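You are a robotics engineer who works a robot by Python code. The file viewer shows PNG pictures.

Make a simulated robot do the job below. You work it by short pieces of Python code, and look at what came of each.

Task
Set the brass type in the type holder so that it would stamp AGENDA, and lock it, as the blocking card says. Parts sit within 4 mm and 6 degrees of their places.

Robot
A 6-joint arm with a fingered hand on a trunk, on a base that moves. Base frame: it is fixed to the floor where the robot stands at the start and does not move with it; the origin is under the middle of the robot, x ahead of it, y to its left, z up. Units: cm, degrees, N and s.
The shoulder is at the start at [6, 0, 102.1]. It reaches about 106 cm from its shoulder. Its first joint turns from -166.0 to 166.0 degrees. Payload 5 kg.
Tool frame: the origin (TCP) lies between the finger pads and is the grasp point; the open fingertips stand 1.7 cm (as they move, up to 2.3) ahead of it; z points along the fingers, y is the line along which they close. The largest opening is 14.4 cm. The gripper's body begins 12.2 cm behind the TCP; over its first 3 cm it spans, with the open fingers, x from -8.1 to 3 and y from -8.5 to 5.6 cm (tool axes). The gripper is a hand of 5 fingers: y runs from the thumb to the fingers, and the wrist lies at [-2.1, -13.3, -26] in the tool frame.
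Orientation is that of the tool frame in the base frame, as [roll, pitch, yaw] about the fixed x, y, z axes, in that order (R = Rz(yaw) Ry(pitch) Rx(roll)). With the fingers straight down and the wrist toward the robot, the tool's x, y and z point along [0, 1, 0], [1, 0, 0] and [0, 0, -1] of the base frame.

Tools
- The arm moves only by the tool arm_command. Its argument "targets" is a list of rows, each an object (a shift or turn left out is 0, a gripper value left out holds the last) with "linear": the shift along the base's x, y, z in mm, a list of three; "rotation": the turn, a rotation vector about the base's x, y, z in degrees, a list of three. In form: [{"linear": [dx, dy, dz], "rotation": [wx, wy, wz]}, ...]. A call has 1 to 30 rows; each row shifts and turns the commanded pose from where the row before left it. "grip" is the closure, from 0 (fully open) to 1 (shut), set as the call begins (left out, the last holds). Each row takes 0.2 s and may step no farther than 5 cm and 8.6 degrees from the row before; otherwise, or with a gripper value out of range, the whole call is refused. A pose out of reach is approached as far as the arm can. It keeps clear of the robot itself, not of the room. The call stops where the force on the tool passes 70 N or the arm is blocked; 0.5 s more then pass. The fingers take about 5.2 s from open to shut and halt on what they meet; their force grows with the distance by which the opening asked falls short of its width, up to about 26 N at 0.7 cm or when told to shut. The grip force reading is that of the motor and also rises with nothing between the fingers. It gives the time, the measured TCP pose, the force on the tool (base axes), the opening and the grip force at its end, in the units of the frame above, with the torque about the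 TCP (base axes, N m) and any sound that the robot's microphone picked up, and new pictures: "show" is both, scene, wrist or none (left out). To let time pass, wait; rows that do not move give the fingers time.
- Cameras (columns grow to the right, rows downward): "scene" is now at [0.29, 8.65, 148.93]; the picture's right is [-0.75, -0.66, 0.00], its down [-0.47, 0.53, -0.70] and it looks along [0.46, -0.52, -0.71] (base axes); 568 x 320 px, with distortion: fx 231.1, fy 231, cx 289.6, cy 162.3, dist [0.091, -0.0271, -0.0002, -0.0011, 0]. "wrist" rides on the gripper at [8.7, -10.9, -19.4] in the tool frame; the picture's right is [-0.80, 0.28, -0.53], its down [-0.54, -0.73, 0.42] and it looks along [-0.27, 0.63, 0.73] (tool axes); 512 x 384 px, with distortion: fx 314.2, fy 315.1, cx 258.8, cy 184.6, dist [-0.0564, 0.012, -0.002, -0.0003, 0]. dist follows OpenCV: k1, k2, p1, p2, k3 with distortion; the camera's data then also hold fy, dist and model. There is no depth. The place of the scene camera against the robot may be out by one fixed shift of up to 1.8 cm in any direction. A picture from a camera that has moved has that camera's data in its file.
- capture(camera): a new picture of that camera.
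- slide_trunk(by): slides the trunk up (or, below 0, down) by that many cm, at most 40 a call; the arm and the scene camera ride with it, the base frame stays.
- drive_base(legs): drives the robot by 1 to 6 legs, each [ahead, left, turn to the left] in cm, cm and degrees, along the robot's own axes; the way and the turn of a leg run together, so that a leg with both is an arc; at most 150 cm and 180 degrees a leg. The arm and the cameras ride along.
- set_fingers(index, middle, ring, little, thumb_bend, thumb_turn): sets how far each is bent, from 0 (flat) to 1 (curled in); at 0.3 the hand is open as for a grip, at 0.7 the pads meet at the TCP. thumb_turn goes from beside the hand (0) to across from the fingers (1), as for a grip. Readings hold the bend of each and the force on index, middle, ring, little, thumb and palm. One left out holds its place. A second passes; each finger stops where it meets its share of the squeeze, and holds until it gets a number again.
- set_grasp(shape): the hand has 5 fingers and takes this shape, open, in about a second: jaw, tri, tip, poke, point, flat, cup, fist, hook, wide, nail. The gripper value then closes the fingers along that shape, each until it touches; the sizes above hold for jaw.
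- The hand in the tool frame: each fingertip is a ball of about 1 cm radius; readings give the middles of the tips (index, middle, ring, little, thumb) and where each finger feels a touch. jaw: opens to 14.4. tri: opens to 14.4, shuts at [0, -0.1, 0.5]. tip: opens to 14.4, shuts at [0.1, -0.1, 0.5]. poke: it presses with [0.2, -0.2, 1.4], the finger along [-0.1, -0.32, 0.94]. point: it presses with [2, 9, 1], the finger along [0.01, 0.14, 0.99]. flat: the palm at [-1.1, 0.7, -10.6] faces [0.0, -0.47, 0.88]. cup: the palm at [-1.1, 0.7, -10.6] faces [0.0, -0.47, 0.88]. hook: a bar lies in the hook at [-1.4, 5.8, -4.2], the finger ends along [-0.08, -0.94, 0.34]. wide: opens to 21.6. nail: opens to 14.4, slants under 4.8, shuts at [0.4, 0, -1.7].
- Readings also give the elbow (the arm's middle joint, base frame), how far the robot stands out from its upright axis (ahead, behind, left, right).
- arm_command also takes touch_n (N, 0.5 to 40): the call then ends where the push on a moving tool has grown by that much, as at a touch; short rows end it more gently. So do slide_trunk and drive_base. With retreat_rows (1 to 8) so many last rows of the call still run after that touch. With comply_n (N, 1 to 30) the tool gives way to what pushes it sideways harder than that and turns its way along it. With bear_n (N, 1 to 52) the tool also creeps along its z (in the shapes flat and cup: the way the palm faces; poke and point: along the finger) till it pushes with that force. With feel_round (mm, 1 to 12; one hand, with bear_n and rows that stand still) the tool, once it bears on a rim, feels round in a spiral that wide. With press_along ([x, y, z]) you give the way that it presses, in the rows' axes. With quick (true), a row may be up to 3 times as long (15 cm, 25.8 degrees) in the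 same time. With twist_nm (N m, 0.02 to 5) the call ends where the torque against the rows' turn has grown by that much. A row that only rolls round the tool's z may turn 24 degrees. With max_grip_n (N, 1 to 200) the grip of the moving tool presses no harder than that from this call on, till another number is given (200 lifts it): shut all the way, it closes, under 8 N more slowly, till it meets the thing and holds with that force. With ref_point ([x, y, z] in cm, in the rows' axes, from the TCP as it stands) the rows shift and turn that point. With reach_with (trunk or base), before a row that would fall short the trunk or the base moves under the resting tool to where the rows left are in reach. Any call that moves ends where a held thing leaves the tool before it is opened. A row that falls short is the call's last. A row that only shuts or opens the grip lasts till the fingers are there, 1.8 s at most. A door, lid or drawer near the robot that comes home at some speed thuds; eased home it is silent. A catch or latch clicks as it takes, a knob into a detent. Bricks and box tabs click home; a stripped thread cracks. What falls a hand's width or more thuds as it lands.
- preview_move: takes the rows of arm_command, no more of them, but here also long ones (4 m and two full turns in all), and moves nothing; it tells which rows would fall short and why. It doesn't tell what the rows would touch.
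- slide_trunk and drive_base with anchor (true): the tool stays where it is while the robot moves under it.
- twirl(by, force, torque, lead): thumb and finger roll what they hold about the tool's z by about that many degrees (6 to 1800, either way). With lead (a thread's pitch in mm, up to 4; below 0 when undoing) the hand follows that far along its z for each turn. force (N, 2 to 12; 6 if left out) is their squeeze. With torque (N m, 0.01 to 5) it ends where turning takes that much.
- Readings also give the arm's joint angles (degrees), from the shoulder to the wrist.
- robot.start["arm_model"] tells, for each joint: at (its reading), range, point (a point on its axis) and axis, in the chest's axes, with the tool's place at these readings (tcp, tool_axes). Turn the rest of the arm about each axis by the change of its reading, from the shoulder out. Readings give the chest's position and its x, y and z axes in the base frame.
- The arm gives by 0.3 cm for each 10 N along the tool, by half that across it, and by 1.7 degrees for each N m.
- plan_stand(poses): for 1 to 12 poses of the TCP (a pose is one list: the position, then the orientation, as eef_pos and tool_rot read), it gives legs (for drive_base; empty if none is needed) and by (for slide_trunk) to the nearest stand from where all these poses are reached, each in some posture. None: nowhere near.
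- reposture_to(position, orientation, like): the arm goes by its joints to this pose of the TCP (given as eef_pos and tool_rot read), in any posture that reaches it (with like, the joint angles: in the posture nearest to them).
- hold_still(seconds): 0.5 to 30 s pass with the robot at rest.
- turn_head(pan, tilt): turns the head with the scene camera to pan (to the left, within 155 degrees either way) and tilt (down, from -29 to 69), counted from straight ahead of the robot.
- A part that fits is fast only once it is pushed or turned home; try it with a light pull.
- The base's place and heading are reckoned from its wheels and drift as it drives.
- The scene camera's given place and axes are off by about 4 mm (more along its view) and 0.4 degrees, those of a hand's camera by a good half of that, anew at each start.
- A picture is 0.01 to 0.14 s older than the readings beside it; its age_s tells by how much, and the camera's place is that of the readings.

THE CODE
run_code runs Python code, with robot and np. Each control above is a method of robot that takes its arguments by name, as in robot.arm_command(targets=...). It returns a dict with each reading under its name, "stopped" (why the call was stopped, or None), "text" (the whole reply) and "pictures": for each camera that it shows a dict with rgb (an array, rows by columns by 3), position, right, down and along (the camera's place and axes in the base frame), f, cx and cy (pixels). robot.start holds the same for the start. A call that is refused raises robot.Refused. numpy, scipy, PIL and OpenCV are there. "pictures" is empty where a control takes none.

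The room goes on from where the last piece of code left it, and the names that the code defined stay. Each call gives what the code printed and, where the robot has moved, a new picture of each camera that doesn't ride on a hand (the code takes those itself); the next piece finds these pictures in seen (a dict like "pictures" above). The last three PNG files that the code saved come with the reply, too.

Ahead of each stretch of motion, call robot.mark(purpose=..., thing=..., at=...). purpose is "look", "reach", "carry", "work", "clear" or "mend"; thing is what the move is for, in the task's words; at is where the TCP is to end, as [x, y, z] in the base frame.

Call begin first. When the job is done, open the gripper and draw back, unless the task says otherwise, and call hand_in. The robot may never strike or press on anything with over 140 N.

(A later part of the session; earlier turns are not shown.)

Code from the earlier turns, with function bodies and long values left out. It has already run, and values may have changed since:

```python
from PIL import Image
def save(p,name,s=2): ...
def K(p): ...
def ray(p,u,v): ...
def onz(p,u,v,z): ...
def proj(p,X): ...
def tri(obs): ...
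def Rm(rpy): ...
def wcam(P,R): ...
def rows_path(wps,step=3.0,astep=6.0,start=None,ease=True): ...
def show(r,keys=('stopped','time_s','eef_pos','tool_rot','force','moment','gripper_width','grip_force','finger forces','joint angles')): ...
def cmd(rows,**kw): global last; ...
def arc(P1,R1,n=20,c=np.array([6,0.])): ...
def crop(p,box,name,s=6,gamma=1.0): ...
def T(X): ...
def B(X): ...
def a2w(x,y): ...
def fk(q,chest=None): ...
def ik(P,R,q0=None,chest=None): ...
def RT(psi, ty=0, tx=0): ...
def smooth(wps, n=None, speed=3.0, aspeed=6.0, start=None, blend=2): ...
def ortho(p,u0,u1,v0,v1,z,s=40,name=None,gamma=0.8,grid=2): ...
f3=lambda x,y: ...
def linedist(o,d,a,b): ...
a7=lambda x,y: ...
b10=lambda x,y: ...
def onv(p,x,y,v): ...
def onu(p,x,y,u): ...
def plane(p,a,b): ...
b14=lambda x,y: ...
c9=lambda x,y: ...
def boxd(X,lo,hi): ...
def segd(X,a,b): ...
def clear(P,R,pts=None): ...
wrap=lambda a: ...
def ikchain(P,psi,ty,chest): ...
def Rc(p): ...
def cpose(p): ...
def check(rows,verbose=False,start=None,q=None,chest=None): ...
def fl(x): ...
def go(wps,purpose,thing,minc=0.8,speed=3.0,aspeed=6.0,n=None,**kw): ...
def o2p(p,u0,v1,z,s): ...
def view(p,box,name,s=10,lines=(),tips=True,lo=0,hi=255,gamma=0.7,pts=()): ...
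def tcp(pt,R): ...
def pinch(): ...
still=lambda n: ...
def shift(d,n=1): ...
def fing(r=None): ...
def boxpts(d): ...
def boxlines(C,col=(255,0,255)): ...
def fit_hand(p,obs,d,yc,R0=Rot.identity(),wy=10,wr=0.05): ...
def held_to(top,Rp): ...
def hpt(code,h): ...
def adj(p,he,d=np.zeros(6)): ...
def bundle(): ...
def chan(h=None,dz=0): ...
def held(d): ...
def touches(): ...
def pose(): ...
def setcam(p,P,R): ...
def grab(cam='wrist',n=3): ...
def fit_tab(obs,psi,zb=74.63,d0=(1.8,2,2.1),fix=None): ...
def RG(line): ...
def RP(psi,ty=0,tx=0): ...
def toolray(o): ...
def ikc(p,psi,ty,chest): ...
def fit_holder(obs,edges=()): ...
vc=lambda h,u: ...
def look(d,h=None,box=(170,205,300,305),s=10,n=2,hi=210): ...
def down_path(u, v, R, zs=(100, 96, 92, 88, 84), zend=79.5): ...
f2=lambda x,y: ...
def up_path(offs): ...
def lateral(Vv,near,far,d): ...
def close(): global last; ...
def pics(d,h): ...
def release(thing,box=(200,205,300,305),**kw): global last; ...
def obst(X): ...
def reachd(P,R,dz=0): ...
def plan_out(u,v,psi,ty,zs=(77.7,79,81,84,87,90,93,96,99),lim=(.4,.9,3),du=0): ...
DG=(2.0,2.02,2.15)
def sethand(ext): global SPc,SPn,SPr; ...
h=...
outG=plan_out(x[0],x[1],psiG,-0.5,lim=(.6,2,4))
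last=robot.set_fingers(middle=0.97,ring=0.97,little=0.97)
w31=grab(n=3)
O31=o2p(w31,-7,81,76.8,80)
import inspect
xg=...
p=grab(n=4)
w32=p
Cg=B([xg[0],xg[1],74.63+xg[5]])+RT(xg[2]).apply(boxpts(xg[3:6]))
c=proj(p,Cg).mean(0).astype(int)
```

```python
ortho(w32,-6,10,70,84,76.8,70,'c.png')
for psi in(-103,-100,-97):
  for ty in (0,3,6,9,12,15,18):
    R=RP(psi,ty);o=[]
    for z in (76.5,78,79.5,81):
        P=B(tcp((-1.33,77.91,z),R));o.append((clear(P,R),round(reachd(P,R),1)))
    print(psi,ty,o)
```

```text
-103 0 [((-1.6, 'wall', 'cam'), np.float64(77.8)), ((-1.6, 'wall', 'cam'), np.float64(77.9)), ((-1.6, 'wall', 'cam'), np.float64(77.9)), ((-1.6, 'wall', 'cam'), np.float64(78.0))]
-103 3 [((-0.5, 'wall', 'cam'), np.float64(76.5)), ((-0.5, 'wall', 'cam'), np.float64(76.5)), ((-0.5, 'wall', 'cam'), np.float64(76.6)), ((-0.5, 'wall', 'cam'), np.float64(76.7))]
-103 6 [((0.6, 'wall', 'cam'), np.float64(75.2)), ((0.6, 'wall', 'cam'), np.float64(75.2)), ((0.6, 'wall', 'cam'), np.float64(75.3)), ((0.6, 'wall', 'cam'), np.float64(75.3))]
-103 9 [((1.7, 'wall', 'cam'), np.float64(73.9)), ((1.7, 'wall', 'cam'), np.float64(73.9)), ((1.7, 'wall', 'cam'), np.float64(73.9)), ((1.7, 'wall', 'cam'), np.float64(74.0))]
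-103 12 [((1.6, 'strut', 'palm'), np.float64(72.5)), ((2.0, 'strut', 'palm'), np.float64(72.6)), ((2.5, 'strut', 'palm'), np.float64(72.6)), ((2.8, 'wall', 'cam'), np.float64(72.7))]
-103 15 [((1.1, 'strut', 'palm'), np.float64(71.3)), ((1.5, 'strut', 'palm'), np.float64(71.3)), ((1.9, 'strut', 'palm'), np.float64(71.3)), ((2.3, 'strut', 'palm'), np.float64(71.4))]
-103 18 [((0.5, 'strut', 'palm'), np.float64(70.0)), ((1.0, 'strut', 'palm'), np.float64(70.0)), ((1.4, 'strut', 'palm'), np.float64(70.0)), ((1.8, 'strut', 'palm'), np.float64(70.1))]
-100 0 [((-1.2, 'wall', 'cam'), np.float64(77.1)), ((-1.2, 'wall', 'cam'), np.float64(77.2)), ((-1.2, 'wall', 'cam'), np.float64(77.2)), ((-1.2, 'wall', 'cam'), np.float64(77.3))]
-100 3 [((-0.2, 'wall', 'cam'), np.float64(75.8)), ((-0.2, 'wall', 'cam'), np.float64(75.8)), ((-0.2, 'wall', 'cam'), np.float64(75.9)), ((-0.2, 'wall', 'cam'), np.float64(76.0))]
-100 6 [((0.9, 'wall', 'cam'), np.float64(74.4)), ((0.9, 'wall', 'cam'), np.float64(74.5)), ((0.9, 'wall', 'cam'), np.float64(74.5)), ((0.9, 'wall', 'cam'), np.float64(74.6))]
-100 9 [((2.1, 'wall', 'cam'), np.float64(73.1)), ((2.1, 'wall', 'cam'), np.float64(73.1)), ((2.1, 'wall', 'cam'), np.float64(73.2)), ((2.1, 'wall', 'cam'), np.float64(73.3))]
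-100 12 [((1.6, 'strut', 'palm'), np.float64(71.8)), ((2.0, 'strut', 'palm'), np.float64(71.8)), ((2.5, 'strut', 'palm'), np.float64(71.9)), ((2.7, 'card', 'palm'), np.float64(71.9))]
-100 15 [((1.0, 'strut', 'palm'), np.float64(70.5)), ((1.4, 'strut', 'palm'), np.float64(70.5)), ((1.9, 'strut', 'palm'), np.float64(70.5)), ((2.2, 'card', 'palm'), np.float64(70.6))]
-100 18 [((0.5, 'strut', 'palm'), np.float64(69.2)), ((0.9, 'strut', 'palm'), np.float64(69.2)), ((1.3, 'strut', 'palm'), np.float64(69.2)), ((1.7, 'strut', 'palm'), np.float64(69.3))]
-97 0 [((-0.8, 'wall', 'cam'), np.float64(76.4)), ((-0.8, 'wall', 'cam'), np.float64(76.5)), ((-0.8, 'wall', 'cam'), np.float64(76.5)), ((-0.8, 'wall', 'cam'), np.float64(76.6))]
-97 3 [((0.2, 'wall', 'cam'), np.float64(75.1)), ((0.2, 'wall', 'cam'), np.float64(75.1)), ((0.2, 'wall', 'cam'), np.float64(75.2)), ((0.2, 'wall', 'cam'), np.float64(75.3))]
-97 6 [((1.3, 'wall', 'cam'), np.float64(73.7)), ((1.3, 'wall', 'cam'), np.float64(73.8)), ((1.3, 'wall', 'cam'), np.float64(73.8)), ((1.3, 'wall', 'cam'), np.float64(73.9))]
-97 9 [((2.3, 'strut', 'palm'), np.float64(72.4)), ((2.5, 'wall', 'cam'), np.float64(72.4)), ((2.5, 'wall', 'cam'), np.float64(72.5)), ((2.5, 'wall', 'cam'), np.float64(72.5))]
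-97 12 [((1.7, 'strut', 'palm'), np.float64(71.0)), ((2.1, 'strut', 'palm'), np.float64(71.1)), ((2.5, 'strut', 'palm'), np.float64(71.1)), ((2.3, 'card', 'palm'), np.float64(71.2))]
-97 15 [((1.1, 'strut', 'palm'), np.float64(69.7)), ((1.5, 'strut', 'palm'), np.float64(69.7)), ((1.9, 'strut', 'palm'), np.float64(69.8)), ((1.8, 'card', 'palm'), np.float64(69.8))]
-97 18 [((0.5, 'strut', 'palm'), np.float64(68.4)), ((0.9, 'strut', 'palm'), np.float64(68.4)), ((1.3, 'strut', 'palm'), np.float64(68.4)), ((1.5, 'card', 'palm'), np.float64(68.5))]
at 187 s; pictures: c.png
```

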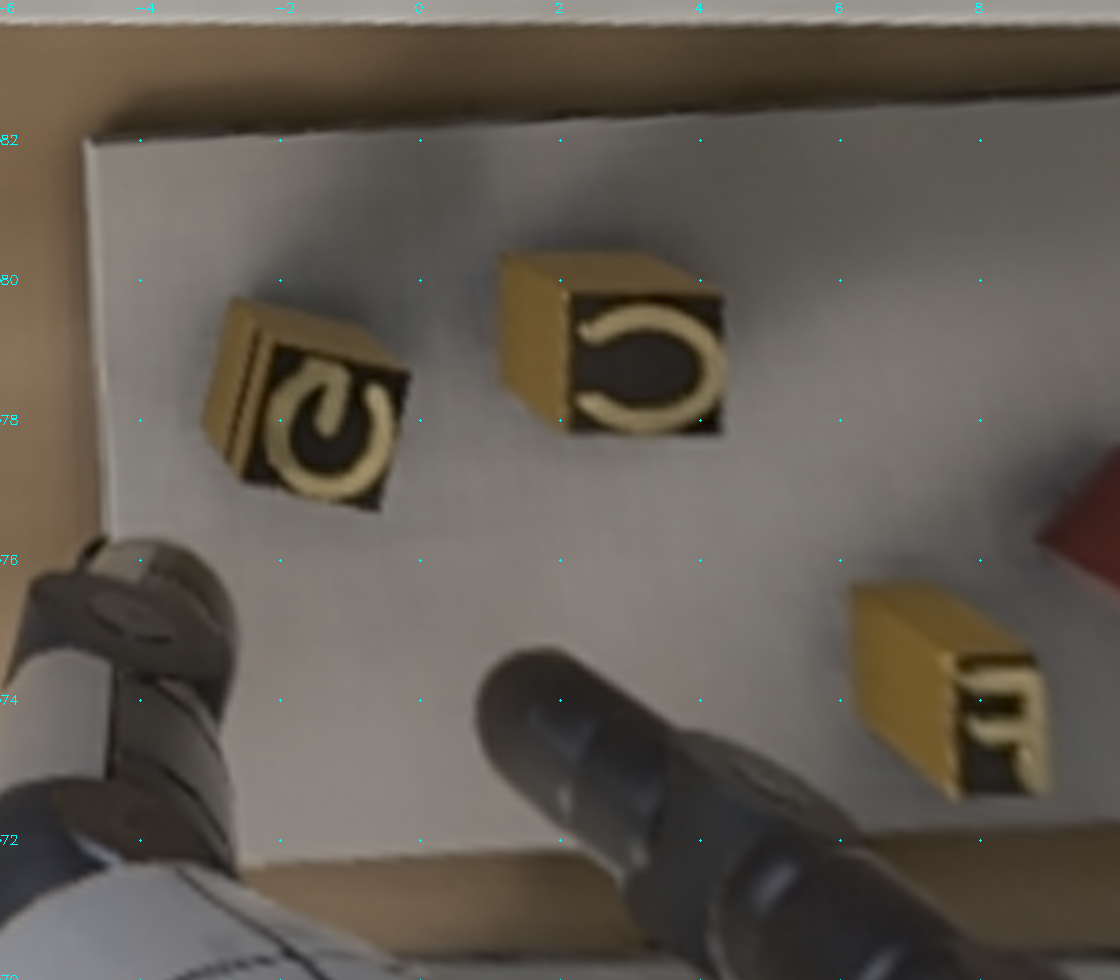

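```python
uG,vG=-1.33,77.91
R=RP(-100,9.5)
robot.mark(purpose='reach',thing='letter G',at=fl(B(tcp((uG,vG,76.5),R))))
last=robot.set_fingers(index=0.625);fing()
go([(tcp((uG,vG,78.7),R),R)],'reach','letter G',speed=1.0,aspeed=2.5)
p=grab(n=4);w33=p
c=proj(p,Cg).mean(0).astype(int)
V33=view(p,(c[0]-60,c[1]-75,c[0]+70,c[1]+45),'a.png',8,lines=boxlines(Cg),hi=220)
P,R=pose();print(pinch(),[T(P+R.apply(t)).round(2) for t in p['tips'][[0,4]]])
```

```text
t 187.4 w 3.38 gf 0.0 [0.62, 0.97, 0.97, 0.97, 0.63, 1.0] [0.0, 0.1, 0.0, 0.0, 0.0, 0.1] [0.99, 2.39, 0.65] [-1.41, -1.42, -7.49] [-0.02, -2.33, 0.37] None
rows 5 worst (2.1, 'strut', 'palm', 0) end (2.2, 'wall', 'cam') [ 30  62   0  49 -66  99 100]
{'stopped': None, 'time_s': 188.7, 'eef_pos': [65.46, -41.33, 79.18], 'tool_rot': [-178.6, -8.9, -58.6], 'force': [-0.2, -0.6, 0.2], 'moment': [0.03, 0.03, 0.03], 'gripper_width': 3.38, 'grip_force': 0.1, 'finger forces': [0.0, 0.1, 0.0, 0.0, 0.1, 0.0], 'joint angles': [29.7, 62.1, 0.0, 47.6, -66.1, 100.6, 98.9]}
[-1.33 77.94 78.71] [array([ 1.1 , 77.39, 78.58]), array([-3.62, 78.43, 78.82])]
at 189 s; pictures: scene, a.png
```

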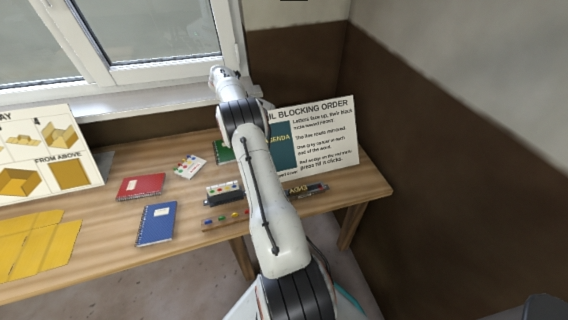

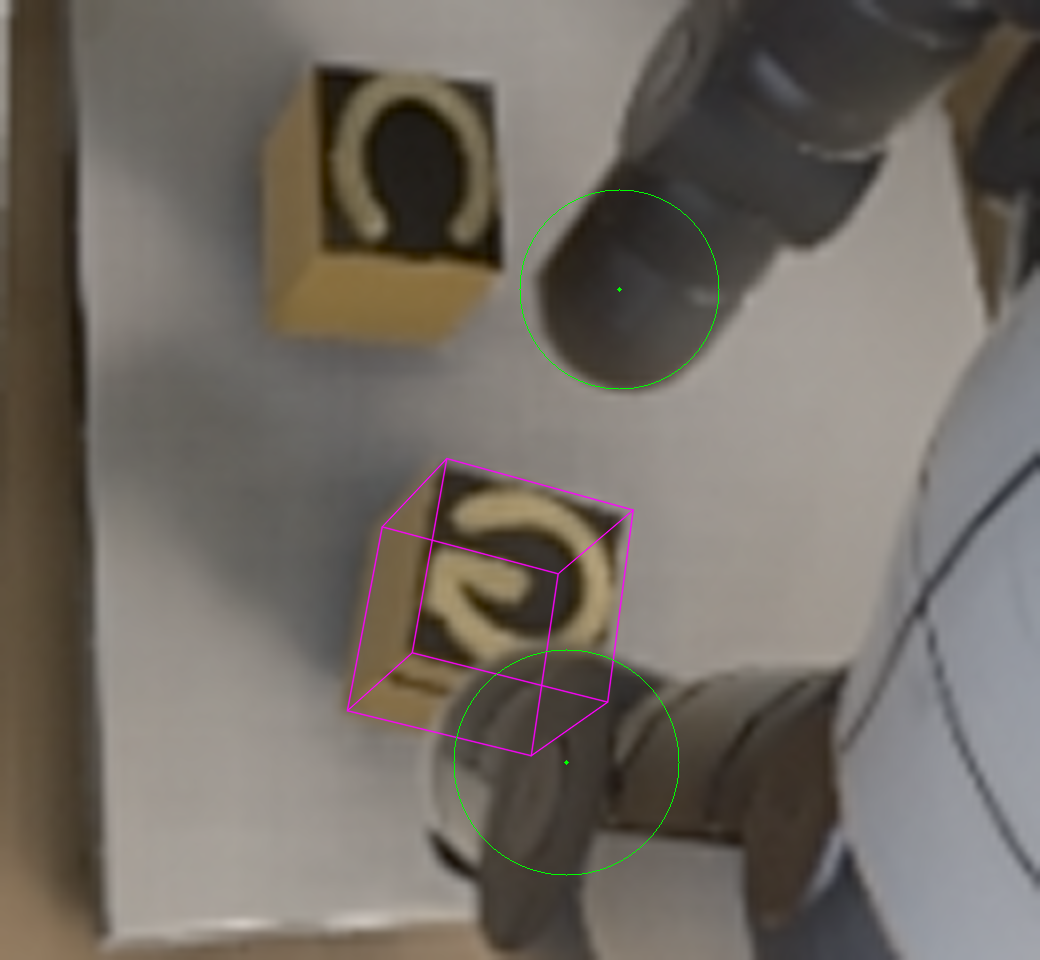

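```python
R=RP(-100,9.5)
r=go([(tcp((uG-0.06,vG-0.02,76.5),R),R)],'reach','letter G',speed=.6,aspeed=2.5,touch_n=4)
print(pinch());touches()
if last['stopped'] is None:
    close()
p=grab(n=4);w34=p
V34=view(p,(190,175,310,305),'a.png',9,lines=boxlines(Cg),hi=210)
V34=view(p,(200,205,300,305),'b.png',11,hi=210,tips=False)
```

```text
rows 6 worst (2.0, 'wall', 'cam', 0) end (2.1, 'strut', 'palm') [ 30  63   0  49 -65  97 102]
{'stopped': None, 'time_s': 190.4, 'eef_pos': [65.44, -41.42, 76.82], 'tool_rot': [-178.6, -9.4, -58.5], 'force': [0.0, 0.8, -0.2], 'moment': [0.01, 0.02, 0.01], 'gripper_width': 3.38, 'grip_force': 0.1, 'finger forces': [0.0, 0.1, 0.1, 0.1, 0.0, 0.1], 'joint angles': [29.6, 63.1, 0.0, 49.0, -65.2, 97.6, 102.0]}
[-1.35 77.93 76.41]
touch at []
t 191.6 w 2.28 gf 6.6 [0.67, 0.97, 0.97, 0.97, 0.66, 1.0] [6.7, 0.0, 0.0, 0.0, 6.7, 0.1] [0.89, 1.73, 0.49] [-1.41, -1.42, -7.49] [-0.2, -1.85, 0.38] [[0.67, 0.91, 0.48], None, None, None, [0.07, -1.06, 0.39]]
touch at [[-0.41, 77.7, 76.4], None, None, None, [-2.45, 77.98, 76.44]]
at 192 s; pictures: scene, a.png, b.png
```

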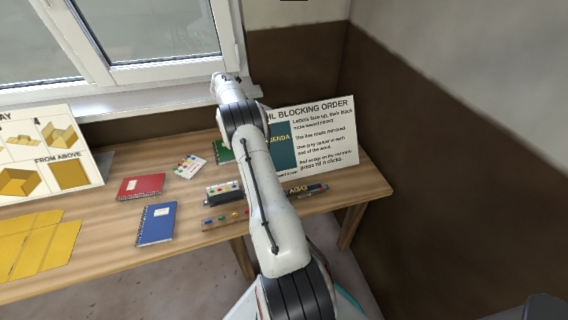

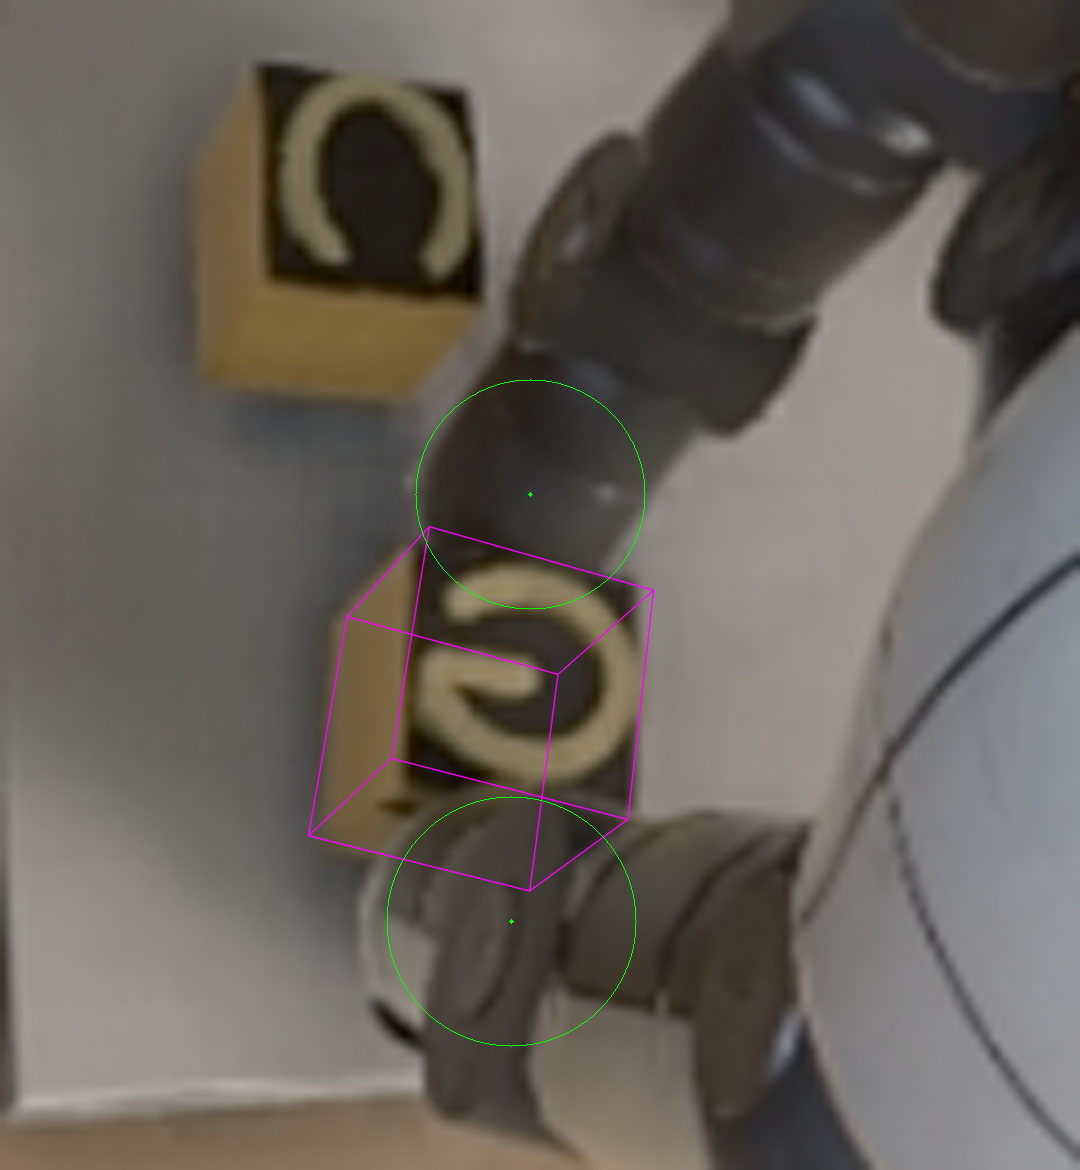

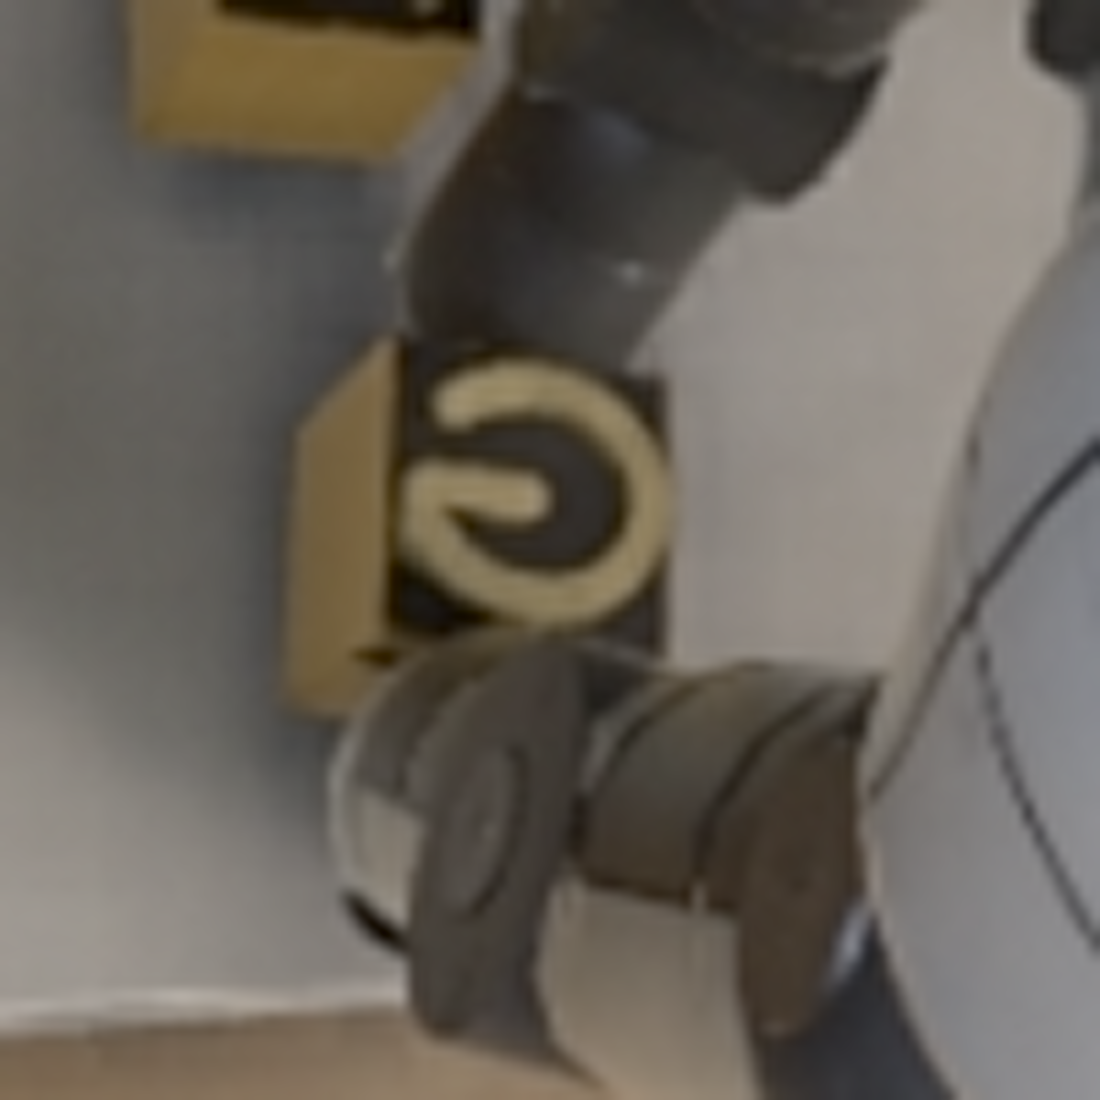

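```python
ob={0:V34(397,332),1:V34(668,378),3:V34(387,622),4:V34(294,432),7:V34(281,702)}
x=fit_tab(ob,-98,d0=DG,fix=(5,5,5))
hp,hR,C=fit_hand(w34,ob,DG,-0.07,pose()[1].inv()*RT(x[2]),wr=0.3)
view(w34,(200,205,300,305),'b.png',11,hi=210,tips=False,lines=boxlines(C))
outG=plan_out(uG-0.06,vG,-100,9.5,lim=(.1,.2,3))
print(h, hpt('RiNit',h))
uT=11.65-6.12+0.15+1.02
for z in (101,95.8,85,79.8,78):
    w=held_to((uT,41.75,z),RT(0));print(z,w[0].round(1),w[1].as_euler('xyz',degrees=True).round(1),clear(B(w[0]),w[1]))
print(last['text'])
```

```text
u,v,psi,w,l,h [ -1.32  77.91 -96.53   2.02   2.01   2.12] rms 0.28
in hand [ 0.55 -0.07  0.03 -0.67  1.18 -0.3 ] res [ 0.1 -0.2 -0.  -0.2 -0.2 -0.   0.2 -0.  -0.1  0.4  0.1 -0.2  0.4 -0.1]
77.7 [-0.2  9.5  0. ] (2.3, 'strut', 'palm') 72.7
79 [ 0.  10.4  0. ] (2.6, 'wall', 'cam') 72.6
81 [ 0.  10.4  0. ] (2.6, 'wall', 'cam') 72.7
84 [ 2.  14.4  4. ] (2.7, 'wall', 'cam') 72.1
87 [ 3.  16.4  8. ] (2.7, 'card', 'palm') 71.6
90 [ 3.  16.4  8. ] (2.6, 'card', 'palm') 72.1
93 [ 3.  16.4  8. ] (2.7, 'sill', 'load') 72.7
96 [ 3.  16.4  8. ] (3.1, 'wall', 'cam') 73.4
99 [ 2.  16.4  8. ] (4.1, 'wall', 'cam') 73.3
[ 4.224478   41.81672305 -0.28333263 14.88926213  2.14        0.96213906
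  0.78882614 76.38       75.2        74.        ] [11.66372682 40.70992193 76.38      ]
101 [  7.2  41.6 100.9] [-177.9   -8.2   37.7] (17.5, 'card', 'tip')
95.8 [ 7.2 41.6 95.7] [-177.9   -8.2   37.7] (14.5, 'card', 'tip')
85 [ 7.2 41.6 84.9] [-177.9   -8.2   37.7] (8.4, 'card', 'tip')
79.8 [ 7.2 41.6 79.7] [-177.9   -8.2   37.7] (5.4, 'card', 'tip')
78 [ 7.2 41.6 77.9] [-177.9   -8.2   37.7] (4.4, 'card', 'tip')
time_s: 191.6
eef_pos: [65.45, -41.42, 76.78]
tool_rot: [-178.6, -9.4, -58.6]
force: [-0.4, -0.5, 0.5]
mean force: [0.14, -0.24, 0.03]
moment: [0.0, -0.01, 0.03]
gripper_width: 2.28
grip_force: 6.6
shape: fingers
bend: [0.67, 0.97, 0.97, 0.97, 0.66, 1.0]
finger forces: [6.7, 0.0, 0.0, 0.0, 6.7, 0.1]
fingertips: [[0.89, 1.73, 0.49], [-1.41, -1.42, -7.49], [-3.56, -1.75, -8.23], [-5.0, -1.72, -8.83], [-0.2, -1.85, 0.38]]
touch: [[0.67, 0.91, 0.48], -, -, -, [0.07, -1.06, 0.39]]
joint angles: [29.6, 63.2, 0.0, 49.0, -65.2, 97.6, 102.0]
elbow: [38.48, -9.3, 114.82]
trunk travel left (down, up): [-43.0, 16.0]
robot x, y, heading: [3.68, 6.65, -0.1]
stands out: [76.5, 31.9, 31.9, 52.9]
chest position: [3.58, 6.89, 102.13]
chest axes: [[1.0, -0.0014, -0.0015], [0.0014, 1.0, 0.0009], [0.0015, -0.0009, 1.0]]
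head pan, tilt: [-50.0, 47.9]
at 192 s; pictures: b.png
```

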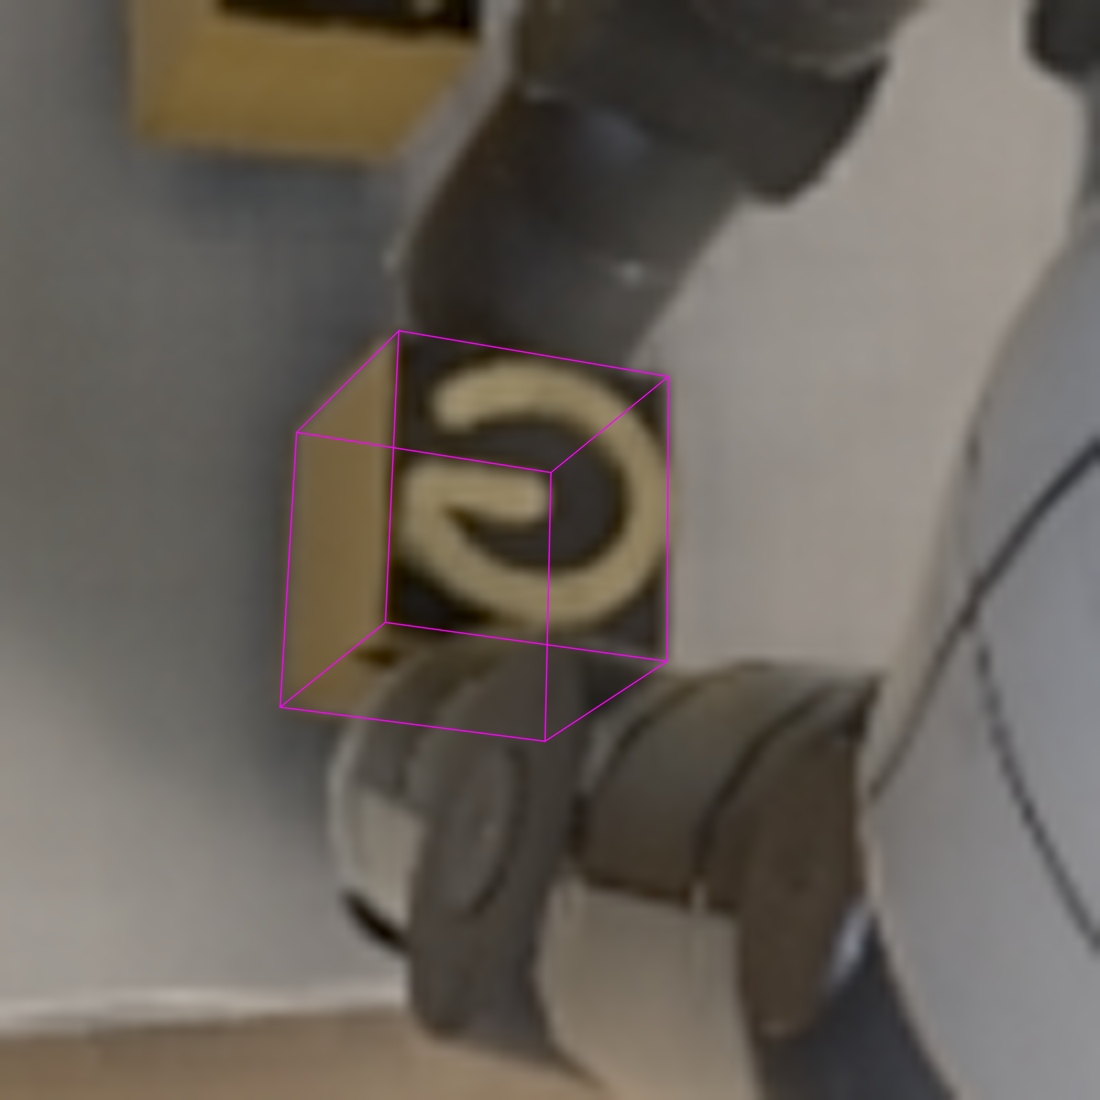

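```python
def prev(wps):
    rows=smooth([(B(p),R) for p,R in wps],speed=4.5,aspeed=8)
    return rows
def longrows(wps):
    P,R=pose();rows=[]
    for p_,R_ in wps:
        Pn=B(p_);rows.append({'linear':fl((Pn-P)*10),'rotation':fl((R_*R.inv()).as_rotvec(degrees=True))});P,R=Pn,R_
    return rows
for dz in (0,4,8,12,16,20):
    w=outG+[(tcp((0,72,103.5),RP(-85,14)),RP(-85,14)),(tcp((3,59,103),RP(-55,12)),RP(-55,12)),held_to((uT,43,82+dz),RT(0)),held_to((uT,41.75,80+dz),RT(0)),held_to((uT,41.75,77.8+dz),RT(0))]
    print(dz,robot.preview_move(targets=longrows(w))['text'][:500])
    P,R=pose();q=np.array(last['joint angles'],float)
    for p_,R_ in w:
        q,e=ik(B(p_),R_,q,None)
    print('   ',q.round(),round(e,2),[ (T(a)-[0,0,dz]).round(0) for a in fk(q,None)[2]])
```

```text
0 every row is in reach
fingertips at the last pose, as now bent (base frame): [[32.6, -29.7, 77.5], [28.2, -29.6, 85.2], [26.2, -30.7, 85.7], [25.0, -31.7, 86.0], [29.5, -27.5, 77.6]]
    [ 73.   5.   0. 145. -82. -21.  79.] 0.0 [array([-11.,   4.,  85.]), array([-11.,   4., 102.]), array([-10.,   5., 113.]), array([ -7.,   9., 137.]), array([ -0.,  17., 128.]), array([  9.,  28., 104.]), array([ 9., 32., 98.])]
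4 every row is in reach
fingertips at the last pose, as now bent (base frame): [[32.6, -29.7, 81.5], [28.2, -29.6, 89.2], [26.2, -30.7, 89.7], [25.0, -31.7, 90.0], [29.5, -27.5, 81.6]]
    [  73.   -2.    0.  144. -104.  -22.  103.] 0.0 [array([-11.,   4.,  81.]), array([-11.,   4.,  98.]), array([-11.,   4., 109.]), array([ -9.,   6., 134.]), array([ -2.,  15., 126.]), array([  9.,  28., 104.]), array([ 9., 32., 98.])]
8 every row is in reach
fingertips at the last pose, as now bent (base frame): [[32.6, -29.7, 85.5], [28.2, -29.6, 93.2], [26.2, -30.7, 93.7], [25.0, -31.7, 94.0], [29.5, -27.5, 85.6]]
    [ 73.  -8.   0. 143.  47.  26. -71.] 0.0 [array([-11.,   4.,  77.]), array([-11.,   4.,  94.]), array([-12.,   3., 105.]), array([-12.,   3., 130.]), array([ -4.,  13., 123.]), array([  9.,  28., 104.]), array([ 9., 32., 98.])]
12 every row is in reach
fingertips at the last pose, as now bent (base frame): [[32.6, -29.7, 89.5], [28.2, -29.6, 97.2], [26.2, -30.7, 97.7], [25.0, -31.7, 98.0], [29.5, -27.5, 89.6]]
    [ 73. -13.   0. 140.  34.  32. -60.] 0.0 [array([-11.,   4.,  73.]), array([-11.,   4.,  90.]), array([-12.,   2., 100.]), array([-14.,   1., 126.]), array([ -5.,  11., 121.]), array([  9.,  28., 104.]), array([ 9., 32., 98.])]
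16 every row is in reach
fingertips at the last pose, as now bent (base frame): [[32.6, -29.7, 93.5], [28.2, -29.6, 101.2], [26.2, -30.7, 101.7], [25.0, -31.7, 102.0], [29.5, -27.5, 93.6]]
    [ 73. -17.   0. 137.  25.  38. -53.] 0.0 [array([-11.,   4.,  69.]), array([-11.,   4.,  86.]), array([-13.,   2.,  96.]), array([-15.,  -1., 121.]), array([ -7.,  10., 118.]), array([  9.,  28., 104.]), array([ 9., 32., 98.])]
20 every row is in reach
fingertips at the last pose, as now bent (base frame): [[32.6, -29.7, 97.5], [28.2, -29.6, 105.2], [26.2, -30.7, 105.7], [25.0, -31.7, 106.0], [29.5, -27.5, 97.6]]
    [ 73. -20.   0. 134.  18.  45. -49.] 0.0 [array([-11.,   4.,  65.]), array([-11.,   4.,  82.]), array([-13.,   2.,  92.]), array([-16.,  -2., 117.]), array([ -7.,   8., 115.]), array([  9.,  28., 104.]), array([ 9., 32., 98.])]
at 192 s; pictures: scene
```

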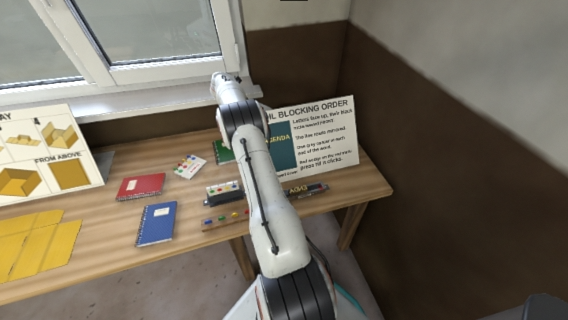

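```python
am=robot.start['arm_model']
try:
    print([j['range'] for j in am['joints']])
except Exception as e:
    print(am)
w1=outG+[(tcp((-0.5,76,102.5),RP(-90,15)),RP(-90,15)),(tcp((1,70,103.5),RP(-80,14)),RP(-80,14))]
w2=[(tcp((3,59,103),RP(-55,12)),RP(-55,12)),held_to((uT,45,94),RT(-15)),held_to((uT,41.75,85),RT(0)),held_to((uT,41.75,79.8),RT(0)),held_to((uT,41.75,77.8),RT(0))]
rows=smooth([(B(p),R) for p,R in w1+w2],speed=3.2,aspeed=6.5)
check(rows,verbose=True)
```

```text
{'at': [-42.89, -16.5, 0.0, 117.33, -47.5, 63.63, 38.12], 'range': [[-164.0, 164.0], [-84.0, 118.0], [0.0, 0.0], [2.0, 147.0], [-164.0, 164.0], [-164.0, 164.0], [-172.0, 172.0]], 'point': [[5.98, -0.07, -17.14], [5.98, -0.09, 0.03], [3.77, -2.15, 10.2], [1.36, -4.4, 35.05], [11.34, 4.87, 36.44], [31.42, 23.53, 31.22], [35.63, 23.53, 25.63]], 'axis': [[0.0002, 0.0009, -1.0], [-0.6806, 0.7327, 0.0005], [0.0, 0.0, 0.0], [-0.6806, 0.7327, 0.0005], [0.7197, 0.6686, -0.1871], [-0.1259, 0.682, -0.7204], [0.6018, 0.0009, -0.7986]], 'slides': [False, False, False, False, False, False, False], 'tcp': [44.75, 25.69, 5.2], 'tool_axes': [[0.0, 1.0, 0.0011], [1.0, 0.0, 0.0], [0.0, 0.0011, -1.0]]}
0 [-1.6 77.2 77.9] [ 30  62   0  49 -65  98 101] 0.0 (2.2, 'strut', 'palm')
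1 [-1.6 77.4 80.2] [ 30  60   0  50 -66  99 101] 0.0 (2.6, 'wall', 'cam')
2 [-1.5 78.5 83. ] [ 29  57   0  51 -66  97 100] 0.0 (2.6, 'wall', 'cam')
3 [-1.5 79.8 85.8] [ 30  54   0  53 -65  92 100] 0.0 (2.6, 'card', 'palm')
4 [-1.5 80.3 88.8] [ 30  52   0  54 -65  92  98] 0.0 (2.4, 'card', 'palm')
5 [-1.5 80.3 92. ] [ 30  50   0  51 -66  96  94] 0.0 (2.7, 'sill', 'load')
6 [-1.5 80.3 95.1] [ 30  50   0  48 -68 100  90] 0.0 (3.0, 'sill', 'load')
7 [-1.5 79.7 98.2] [ 30  48   0  47 -69 103  87] 0.0 (3.7, 'wall', 'cam')
8 [ -1.2  78.  100.6] [ 30  43   0  51 -69 103  86] 0.0 (5.4, 'wall', 'cam')
9 [ -0.6  75.7 102.6] [ 30  38   0  57 -69 102  84] 0.0 (7.5, 'wall', 'cam')
10 [1.000e-01 7.270e+01 1.033e+02] [ 31  30   0  68 -65  95  85] 0.0 (7.6, 'card', 'load')
11 [  0.9  69.8 103.8] [ 32  23   0  78 -63  88  84] 0.0 (5.6, 'card', 'load')
12 [  1.5  67.  103.8] [ 34  16   0  87 -60  80  82] 0.0 (4.0, 'card', 'load')
13 [  2.1  64.2 103.6] [ 35  10   0  95 -57  73  79] 0.0 (3.4, 'card', 'load')
14 [  2.7  61.4 103.5] [ 38   4   0 102 -54  66  74] 0.0 (4.3, 'card', 'load')
15 [  3.2  58.6 103.4] [ 40  -1   0 109 -50  60  68] 0.0 (5.9, 'card', 'tip')
16 [  3.9  56.2 101.8] [ 43  -5   0 115 -46  52  62] 0.0 (6.7, 'card', 'tip')
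17 [  4.6  53.8 100.2] [ 47  -9   0 121 -40  45  54] 0.0 (7.5, 'card', 'tip')
18 [ 5.3 51.4 98.5] [ 51 -12   0 126 -32  38  42] 0.0 (8.4, 'card', 'tip')
19 [ 6.  49.  96.9] [ 55 -14   0 130 -21  33  27] 0.0 (9.3, 'card', 'tip')
20 [ 6.7 46.6 95.2] [ 60 -15   0 134  -7  29   7] 0.0 (10.3, 'card', 'tip')
21 [ 7.2 44.5 93.2] [ 65 -16   0 137   8  28 -15] 0.0 (10.8, 'card', 'tip')
22 [ 7.2 43.5 90.3] [ 68 -13   0 140  23  25 -35] 0.0 (9.9, 'card', 'tip')
23 [ 7.2 42.5 87.3] [ 71 -10   0 142  39  25 -57] 0.0 (9.0, 'card', 'tip')
24 [ 7.2 41.6 84.3] [ 73  -6   0 143  53  25 -76] 0.0 (8.0, 'card', 'tip')
25 [ 7.2 41.6 81.2] [ 73  -1   0 144  68  22 -91] 0.0 (6.2, 'card', 'tip')
26 [ 7.2 41.6 78.8] [  73    3    0  145   81   21 -105] 0.0 (4.9, 'card', 'tip')
27 [ 7.2 41.6 77.7] [  73    5    0  145   87   21 -111] 0.0 (4.3, 'card', 'tip')
rows 28 worst (2.2, 'strut', 'palm', 0) end (4.3, 'card', 'tip') [  73    5    0  145   87   21 -111]
at 192 s; pictures: none, as the robot has not moved
```

```python
r=go(w1+w2[:-2]+[held_to((uT,41.75,80.0),RT(0))],'carry','letter G',speed=3.0,aspeed=6.2)
fing()
p=grab(n=4);w35=p
Image.fromarray(np.clip(p['rgb'],0,255).astype(np.uint8)).resize((1024,768),Image.BICUBIC).save('a.png')
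V35=view(p,(200,205,300,305),'b.png',11,hi=210,tips=False,lines=boxlines(held(DG)))
view(p,(80,170,340,320),'c.png',5,hi=210,tips=False,lines=chan(h))
```

```text
rows 29 worst (2.2, 'strut', 'palm', 0) end (5.5, 'card', 'tip') [ 73   1   0 145  75  21 -98]
{'stopped': None, 'time_s': 198.6, 'eef_pos': [30.66, -28.85, 79.86], 'tool_rot': [-177.5, -8.7, 37.7], 'force': [0.5, 0.4, -1.0], 'moment': [0.0, -0.02, -0.02], 'gripper_width': 2.23, 'grip_force': 7.2, 'finger forces': [7.3, 0.0, 0.0, 0.0, 7.2, 0.0], 'joint angles': [73.3, 0.8, 0.0, 144.3, 72.7, 22.0, -96.3]}
t 198.6 w 2.23 gf 7.2 [0.66, 0.97, 0.97, 0.97, 0.66, 1.0] [7.3, 0.0, 0.0, 0.0, 7.2, 0.0] [0.97, 1.82, 0.49] [-1.41, -1.42, -7.49] [-0.17, -1.63, 0.45] [[0.69, 1.16, 0.49], None, None, None, [0.22, -0.86, 0.4]]
at 199 s; pictures: scene, a.png, b.png, c.png
```

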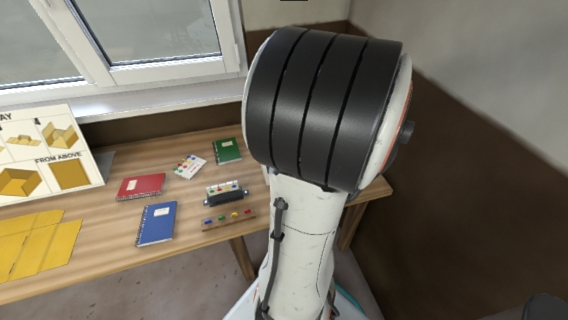

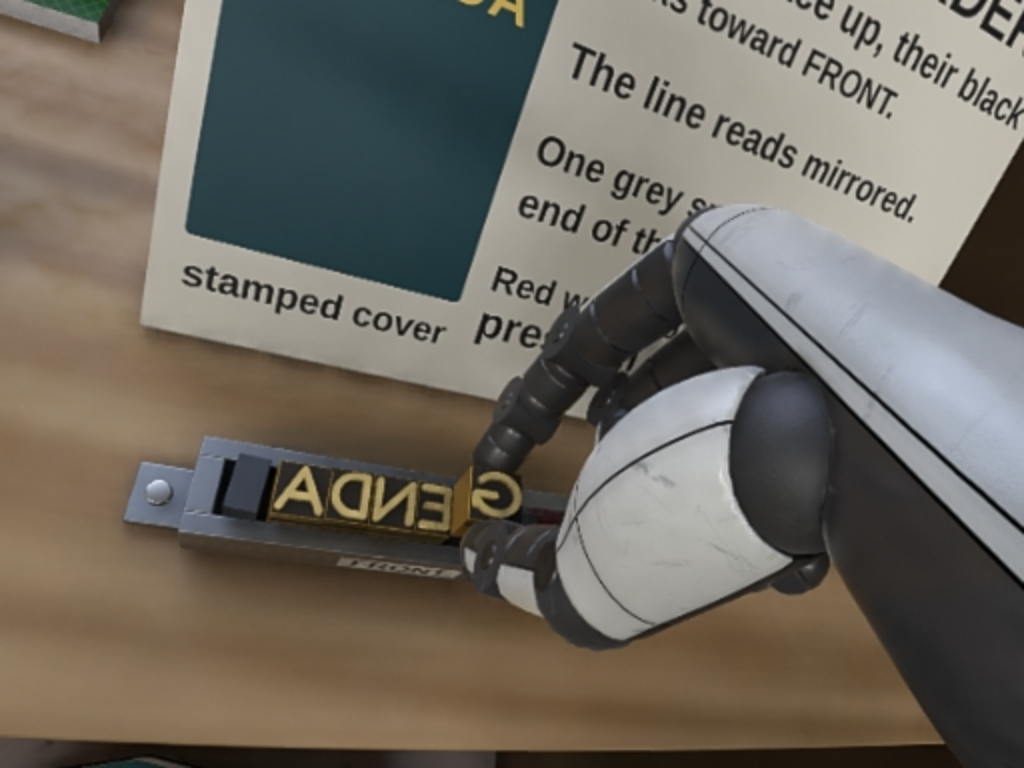

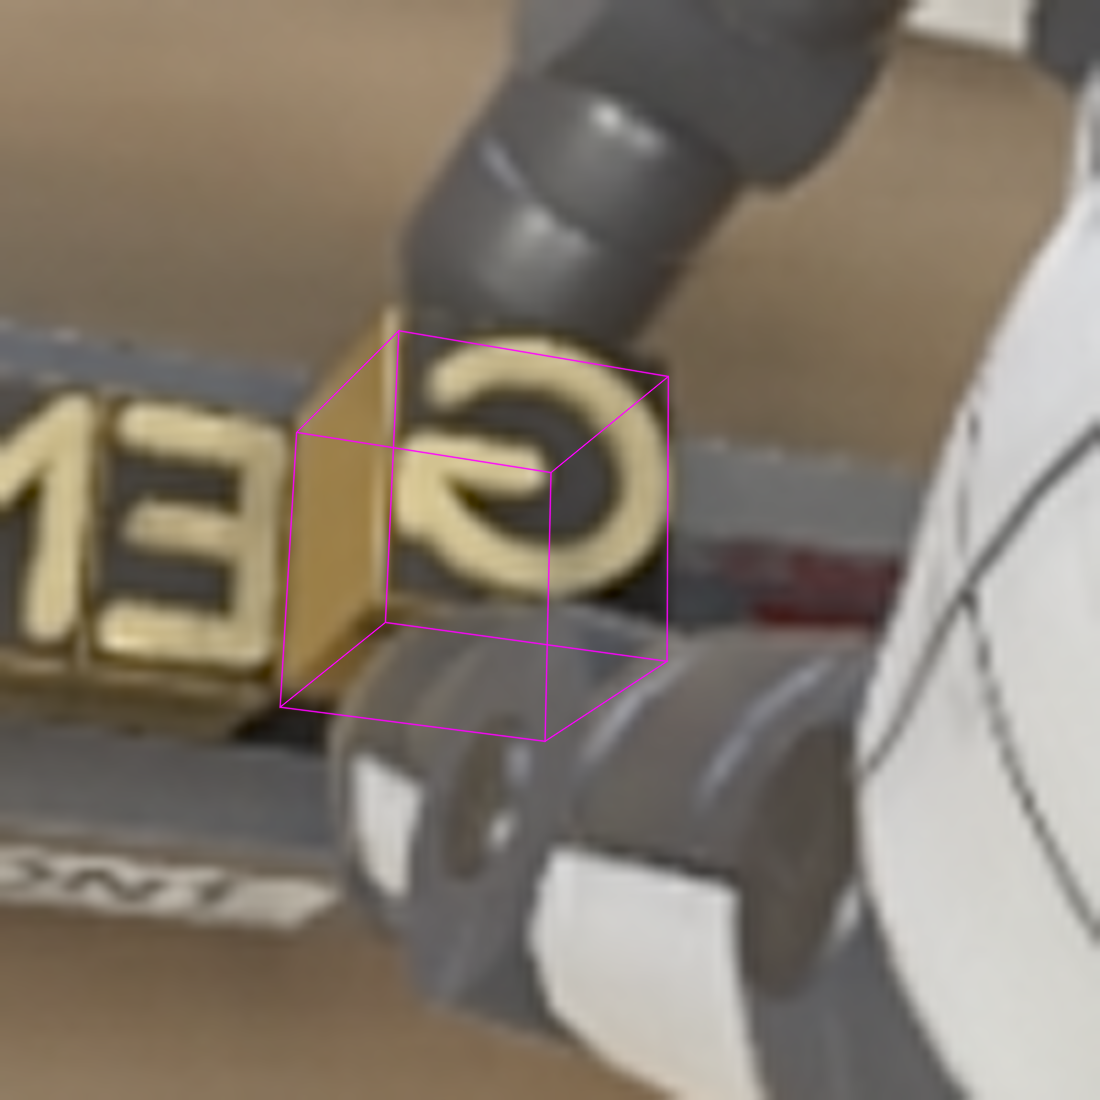

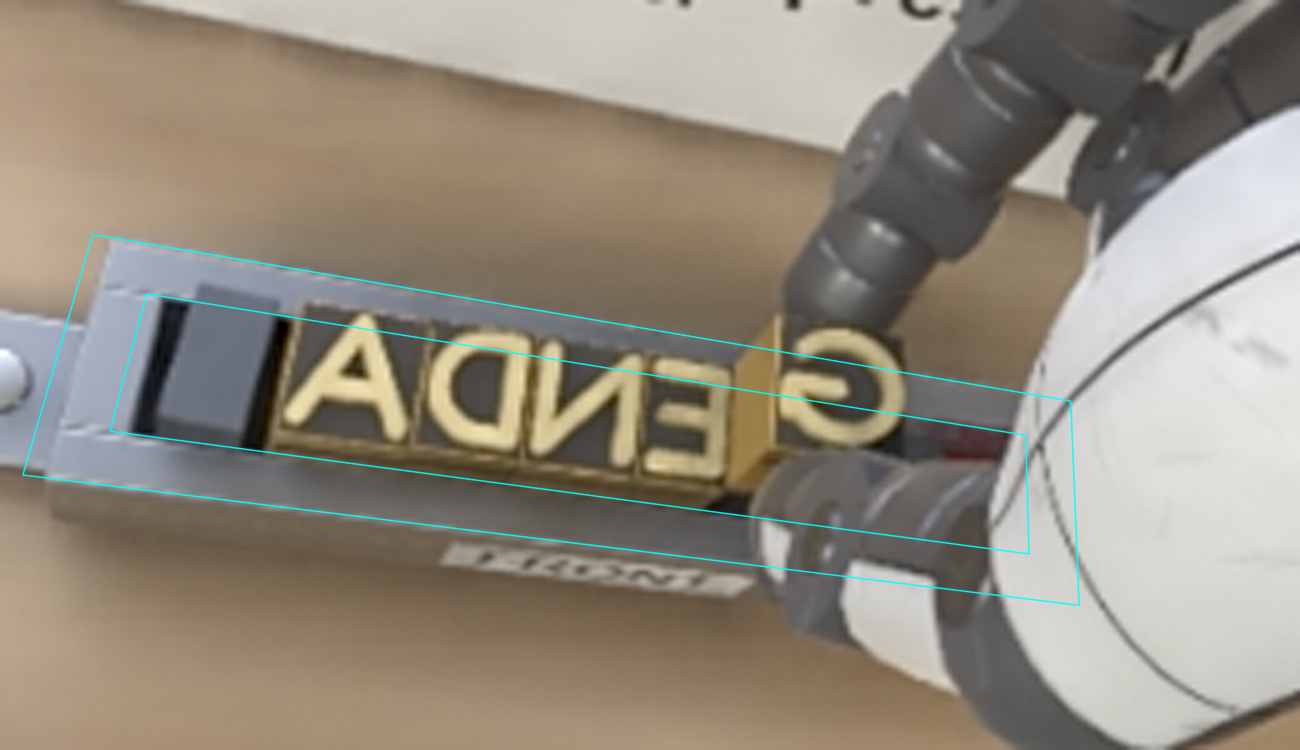

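```python
p=w35
VA=view(p,(82,210,162,285),'a.png',13,hi=220,tips=False)
VB=view(p,(205,220,290,290),'b.png',14,hi=200,tips=False)
VC=view(p,(130,222,240,292),'c.png',11,hi=170,tips=False)
```

```text
at 199 s; pictures: a.png, b.png, c.png
```

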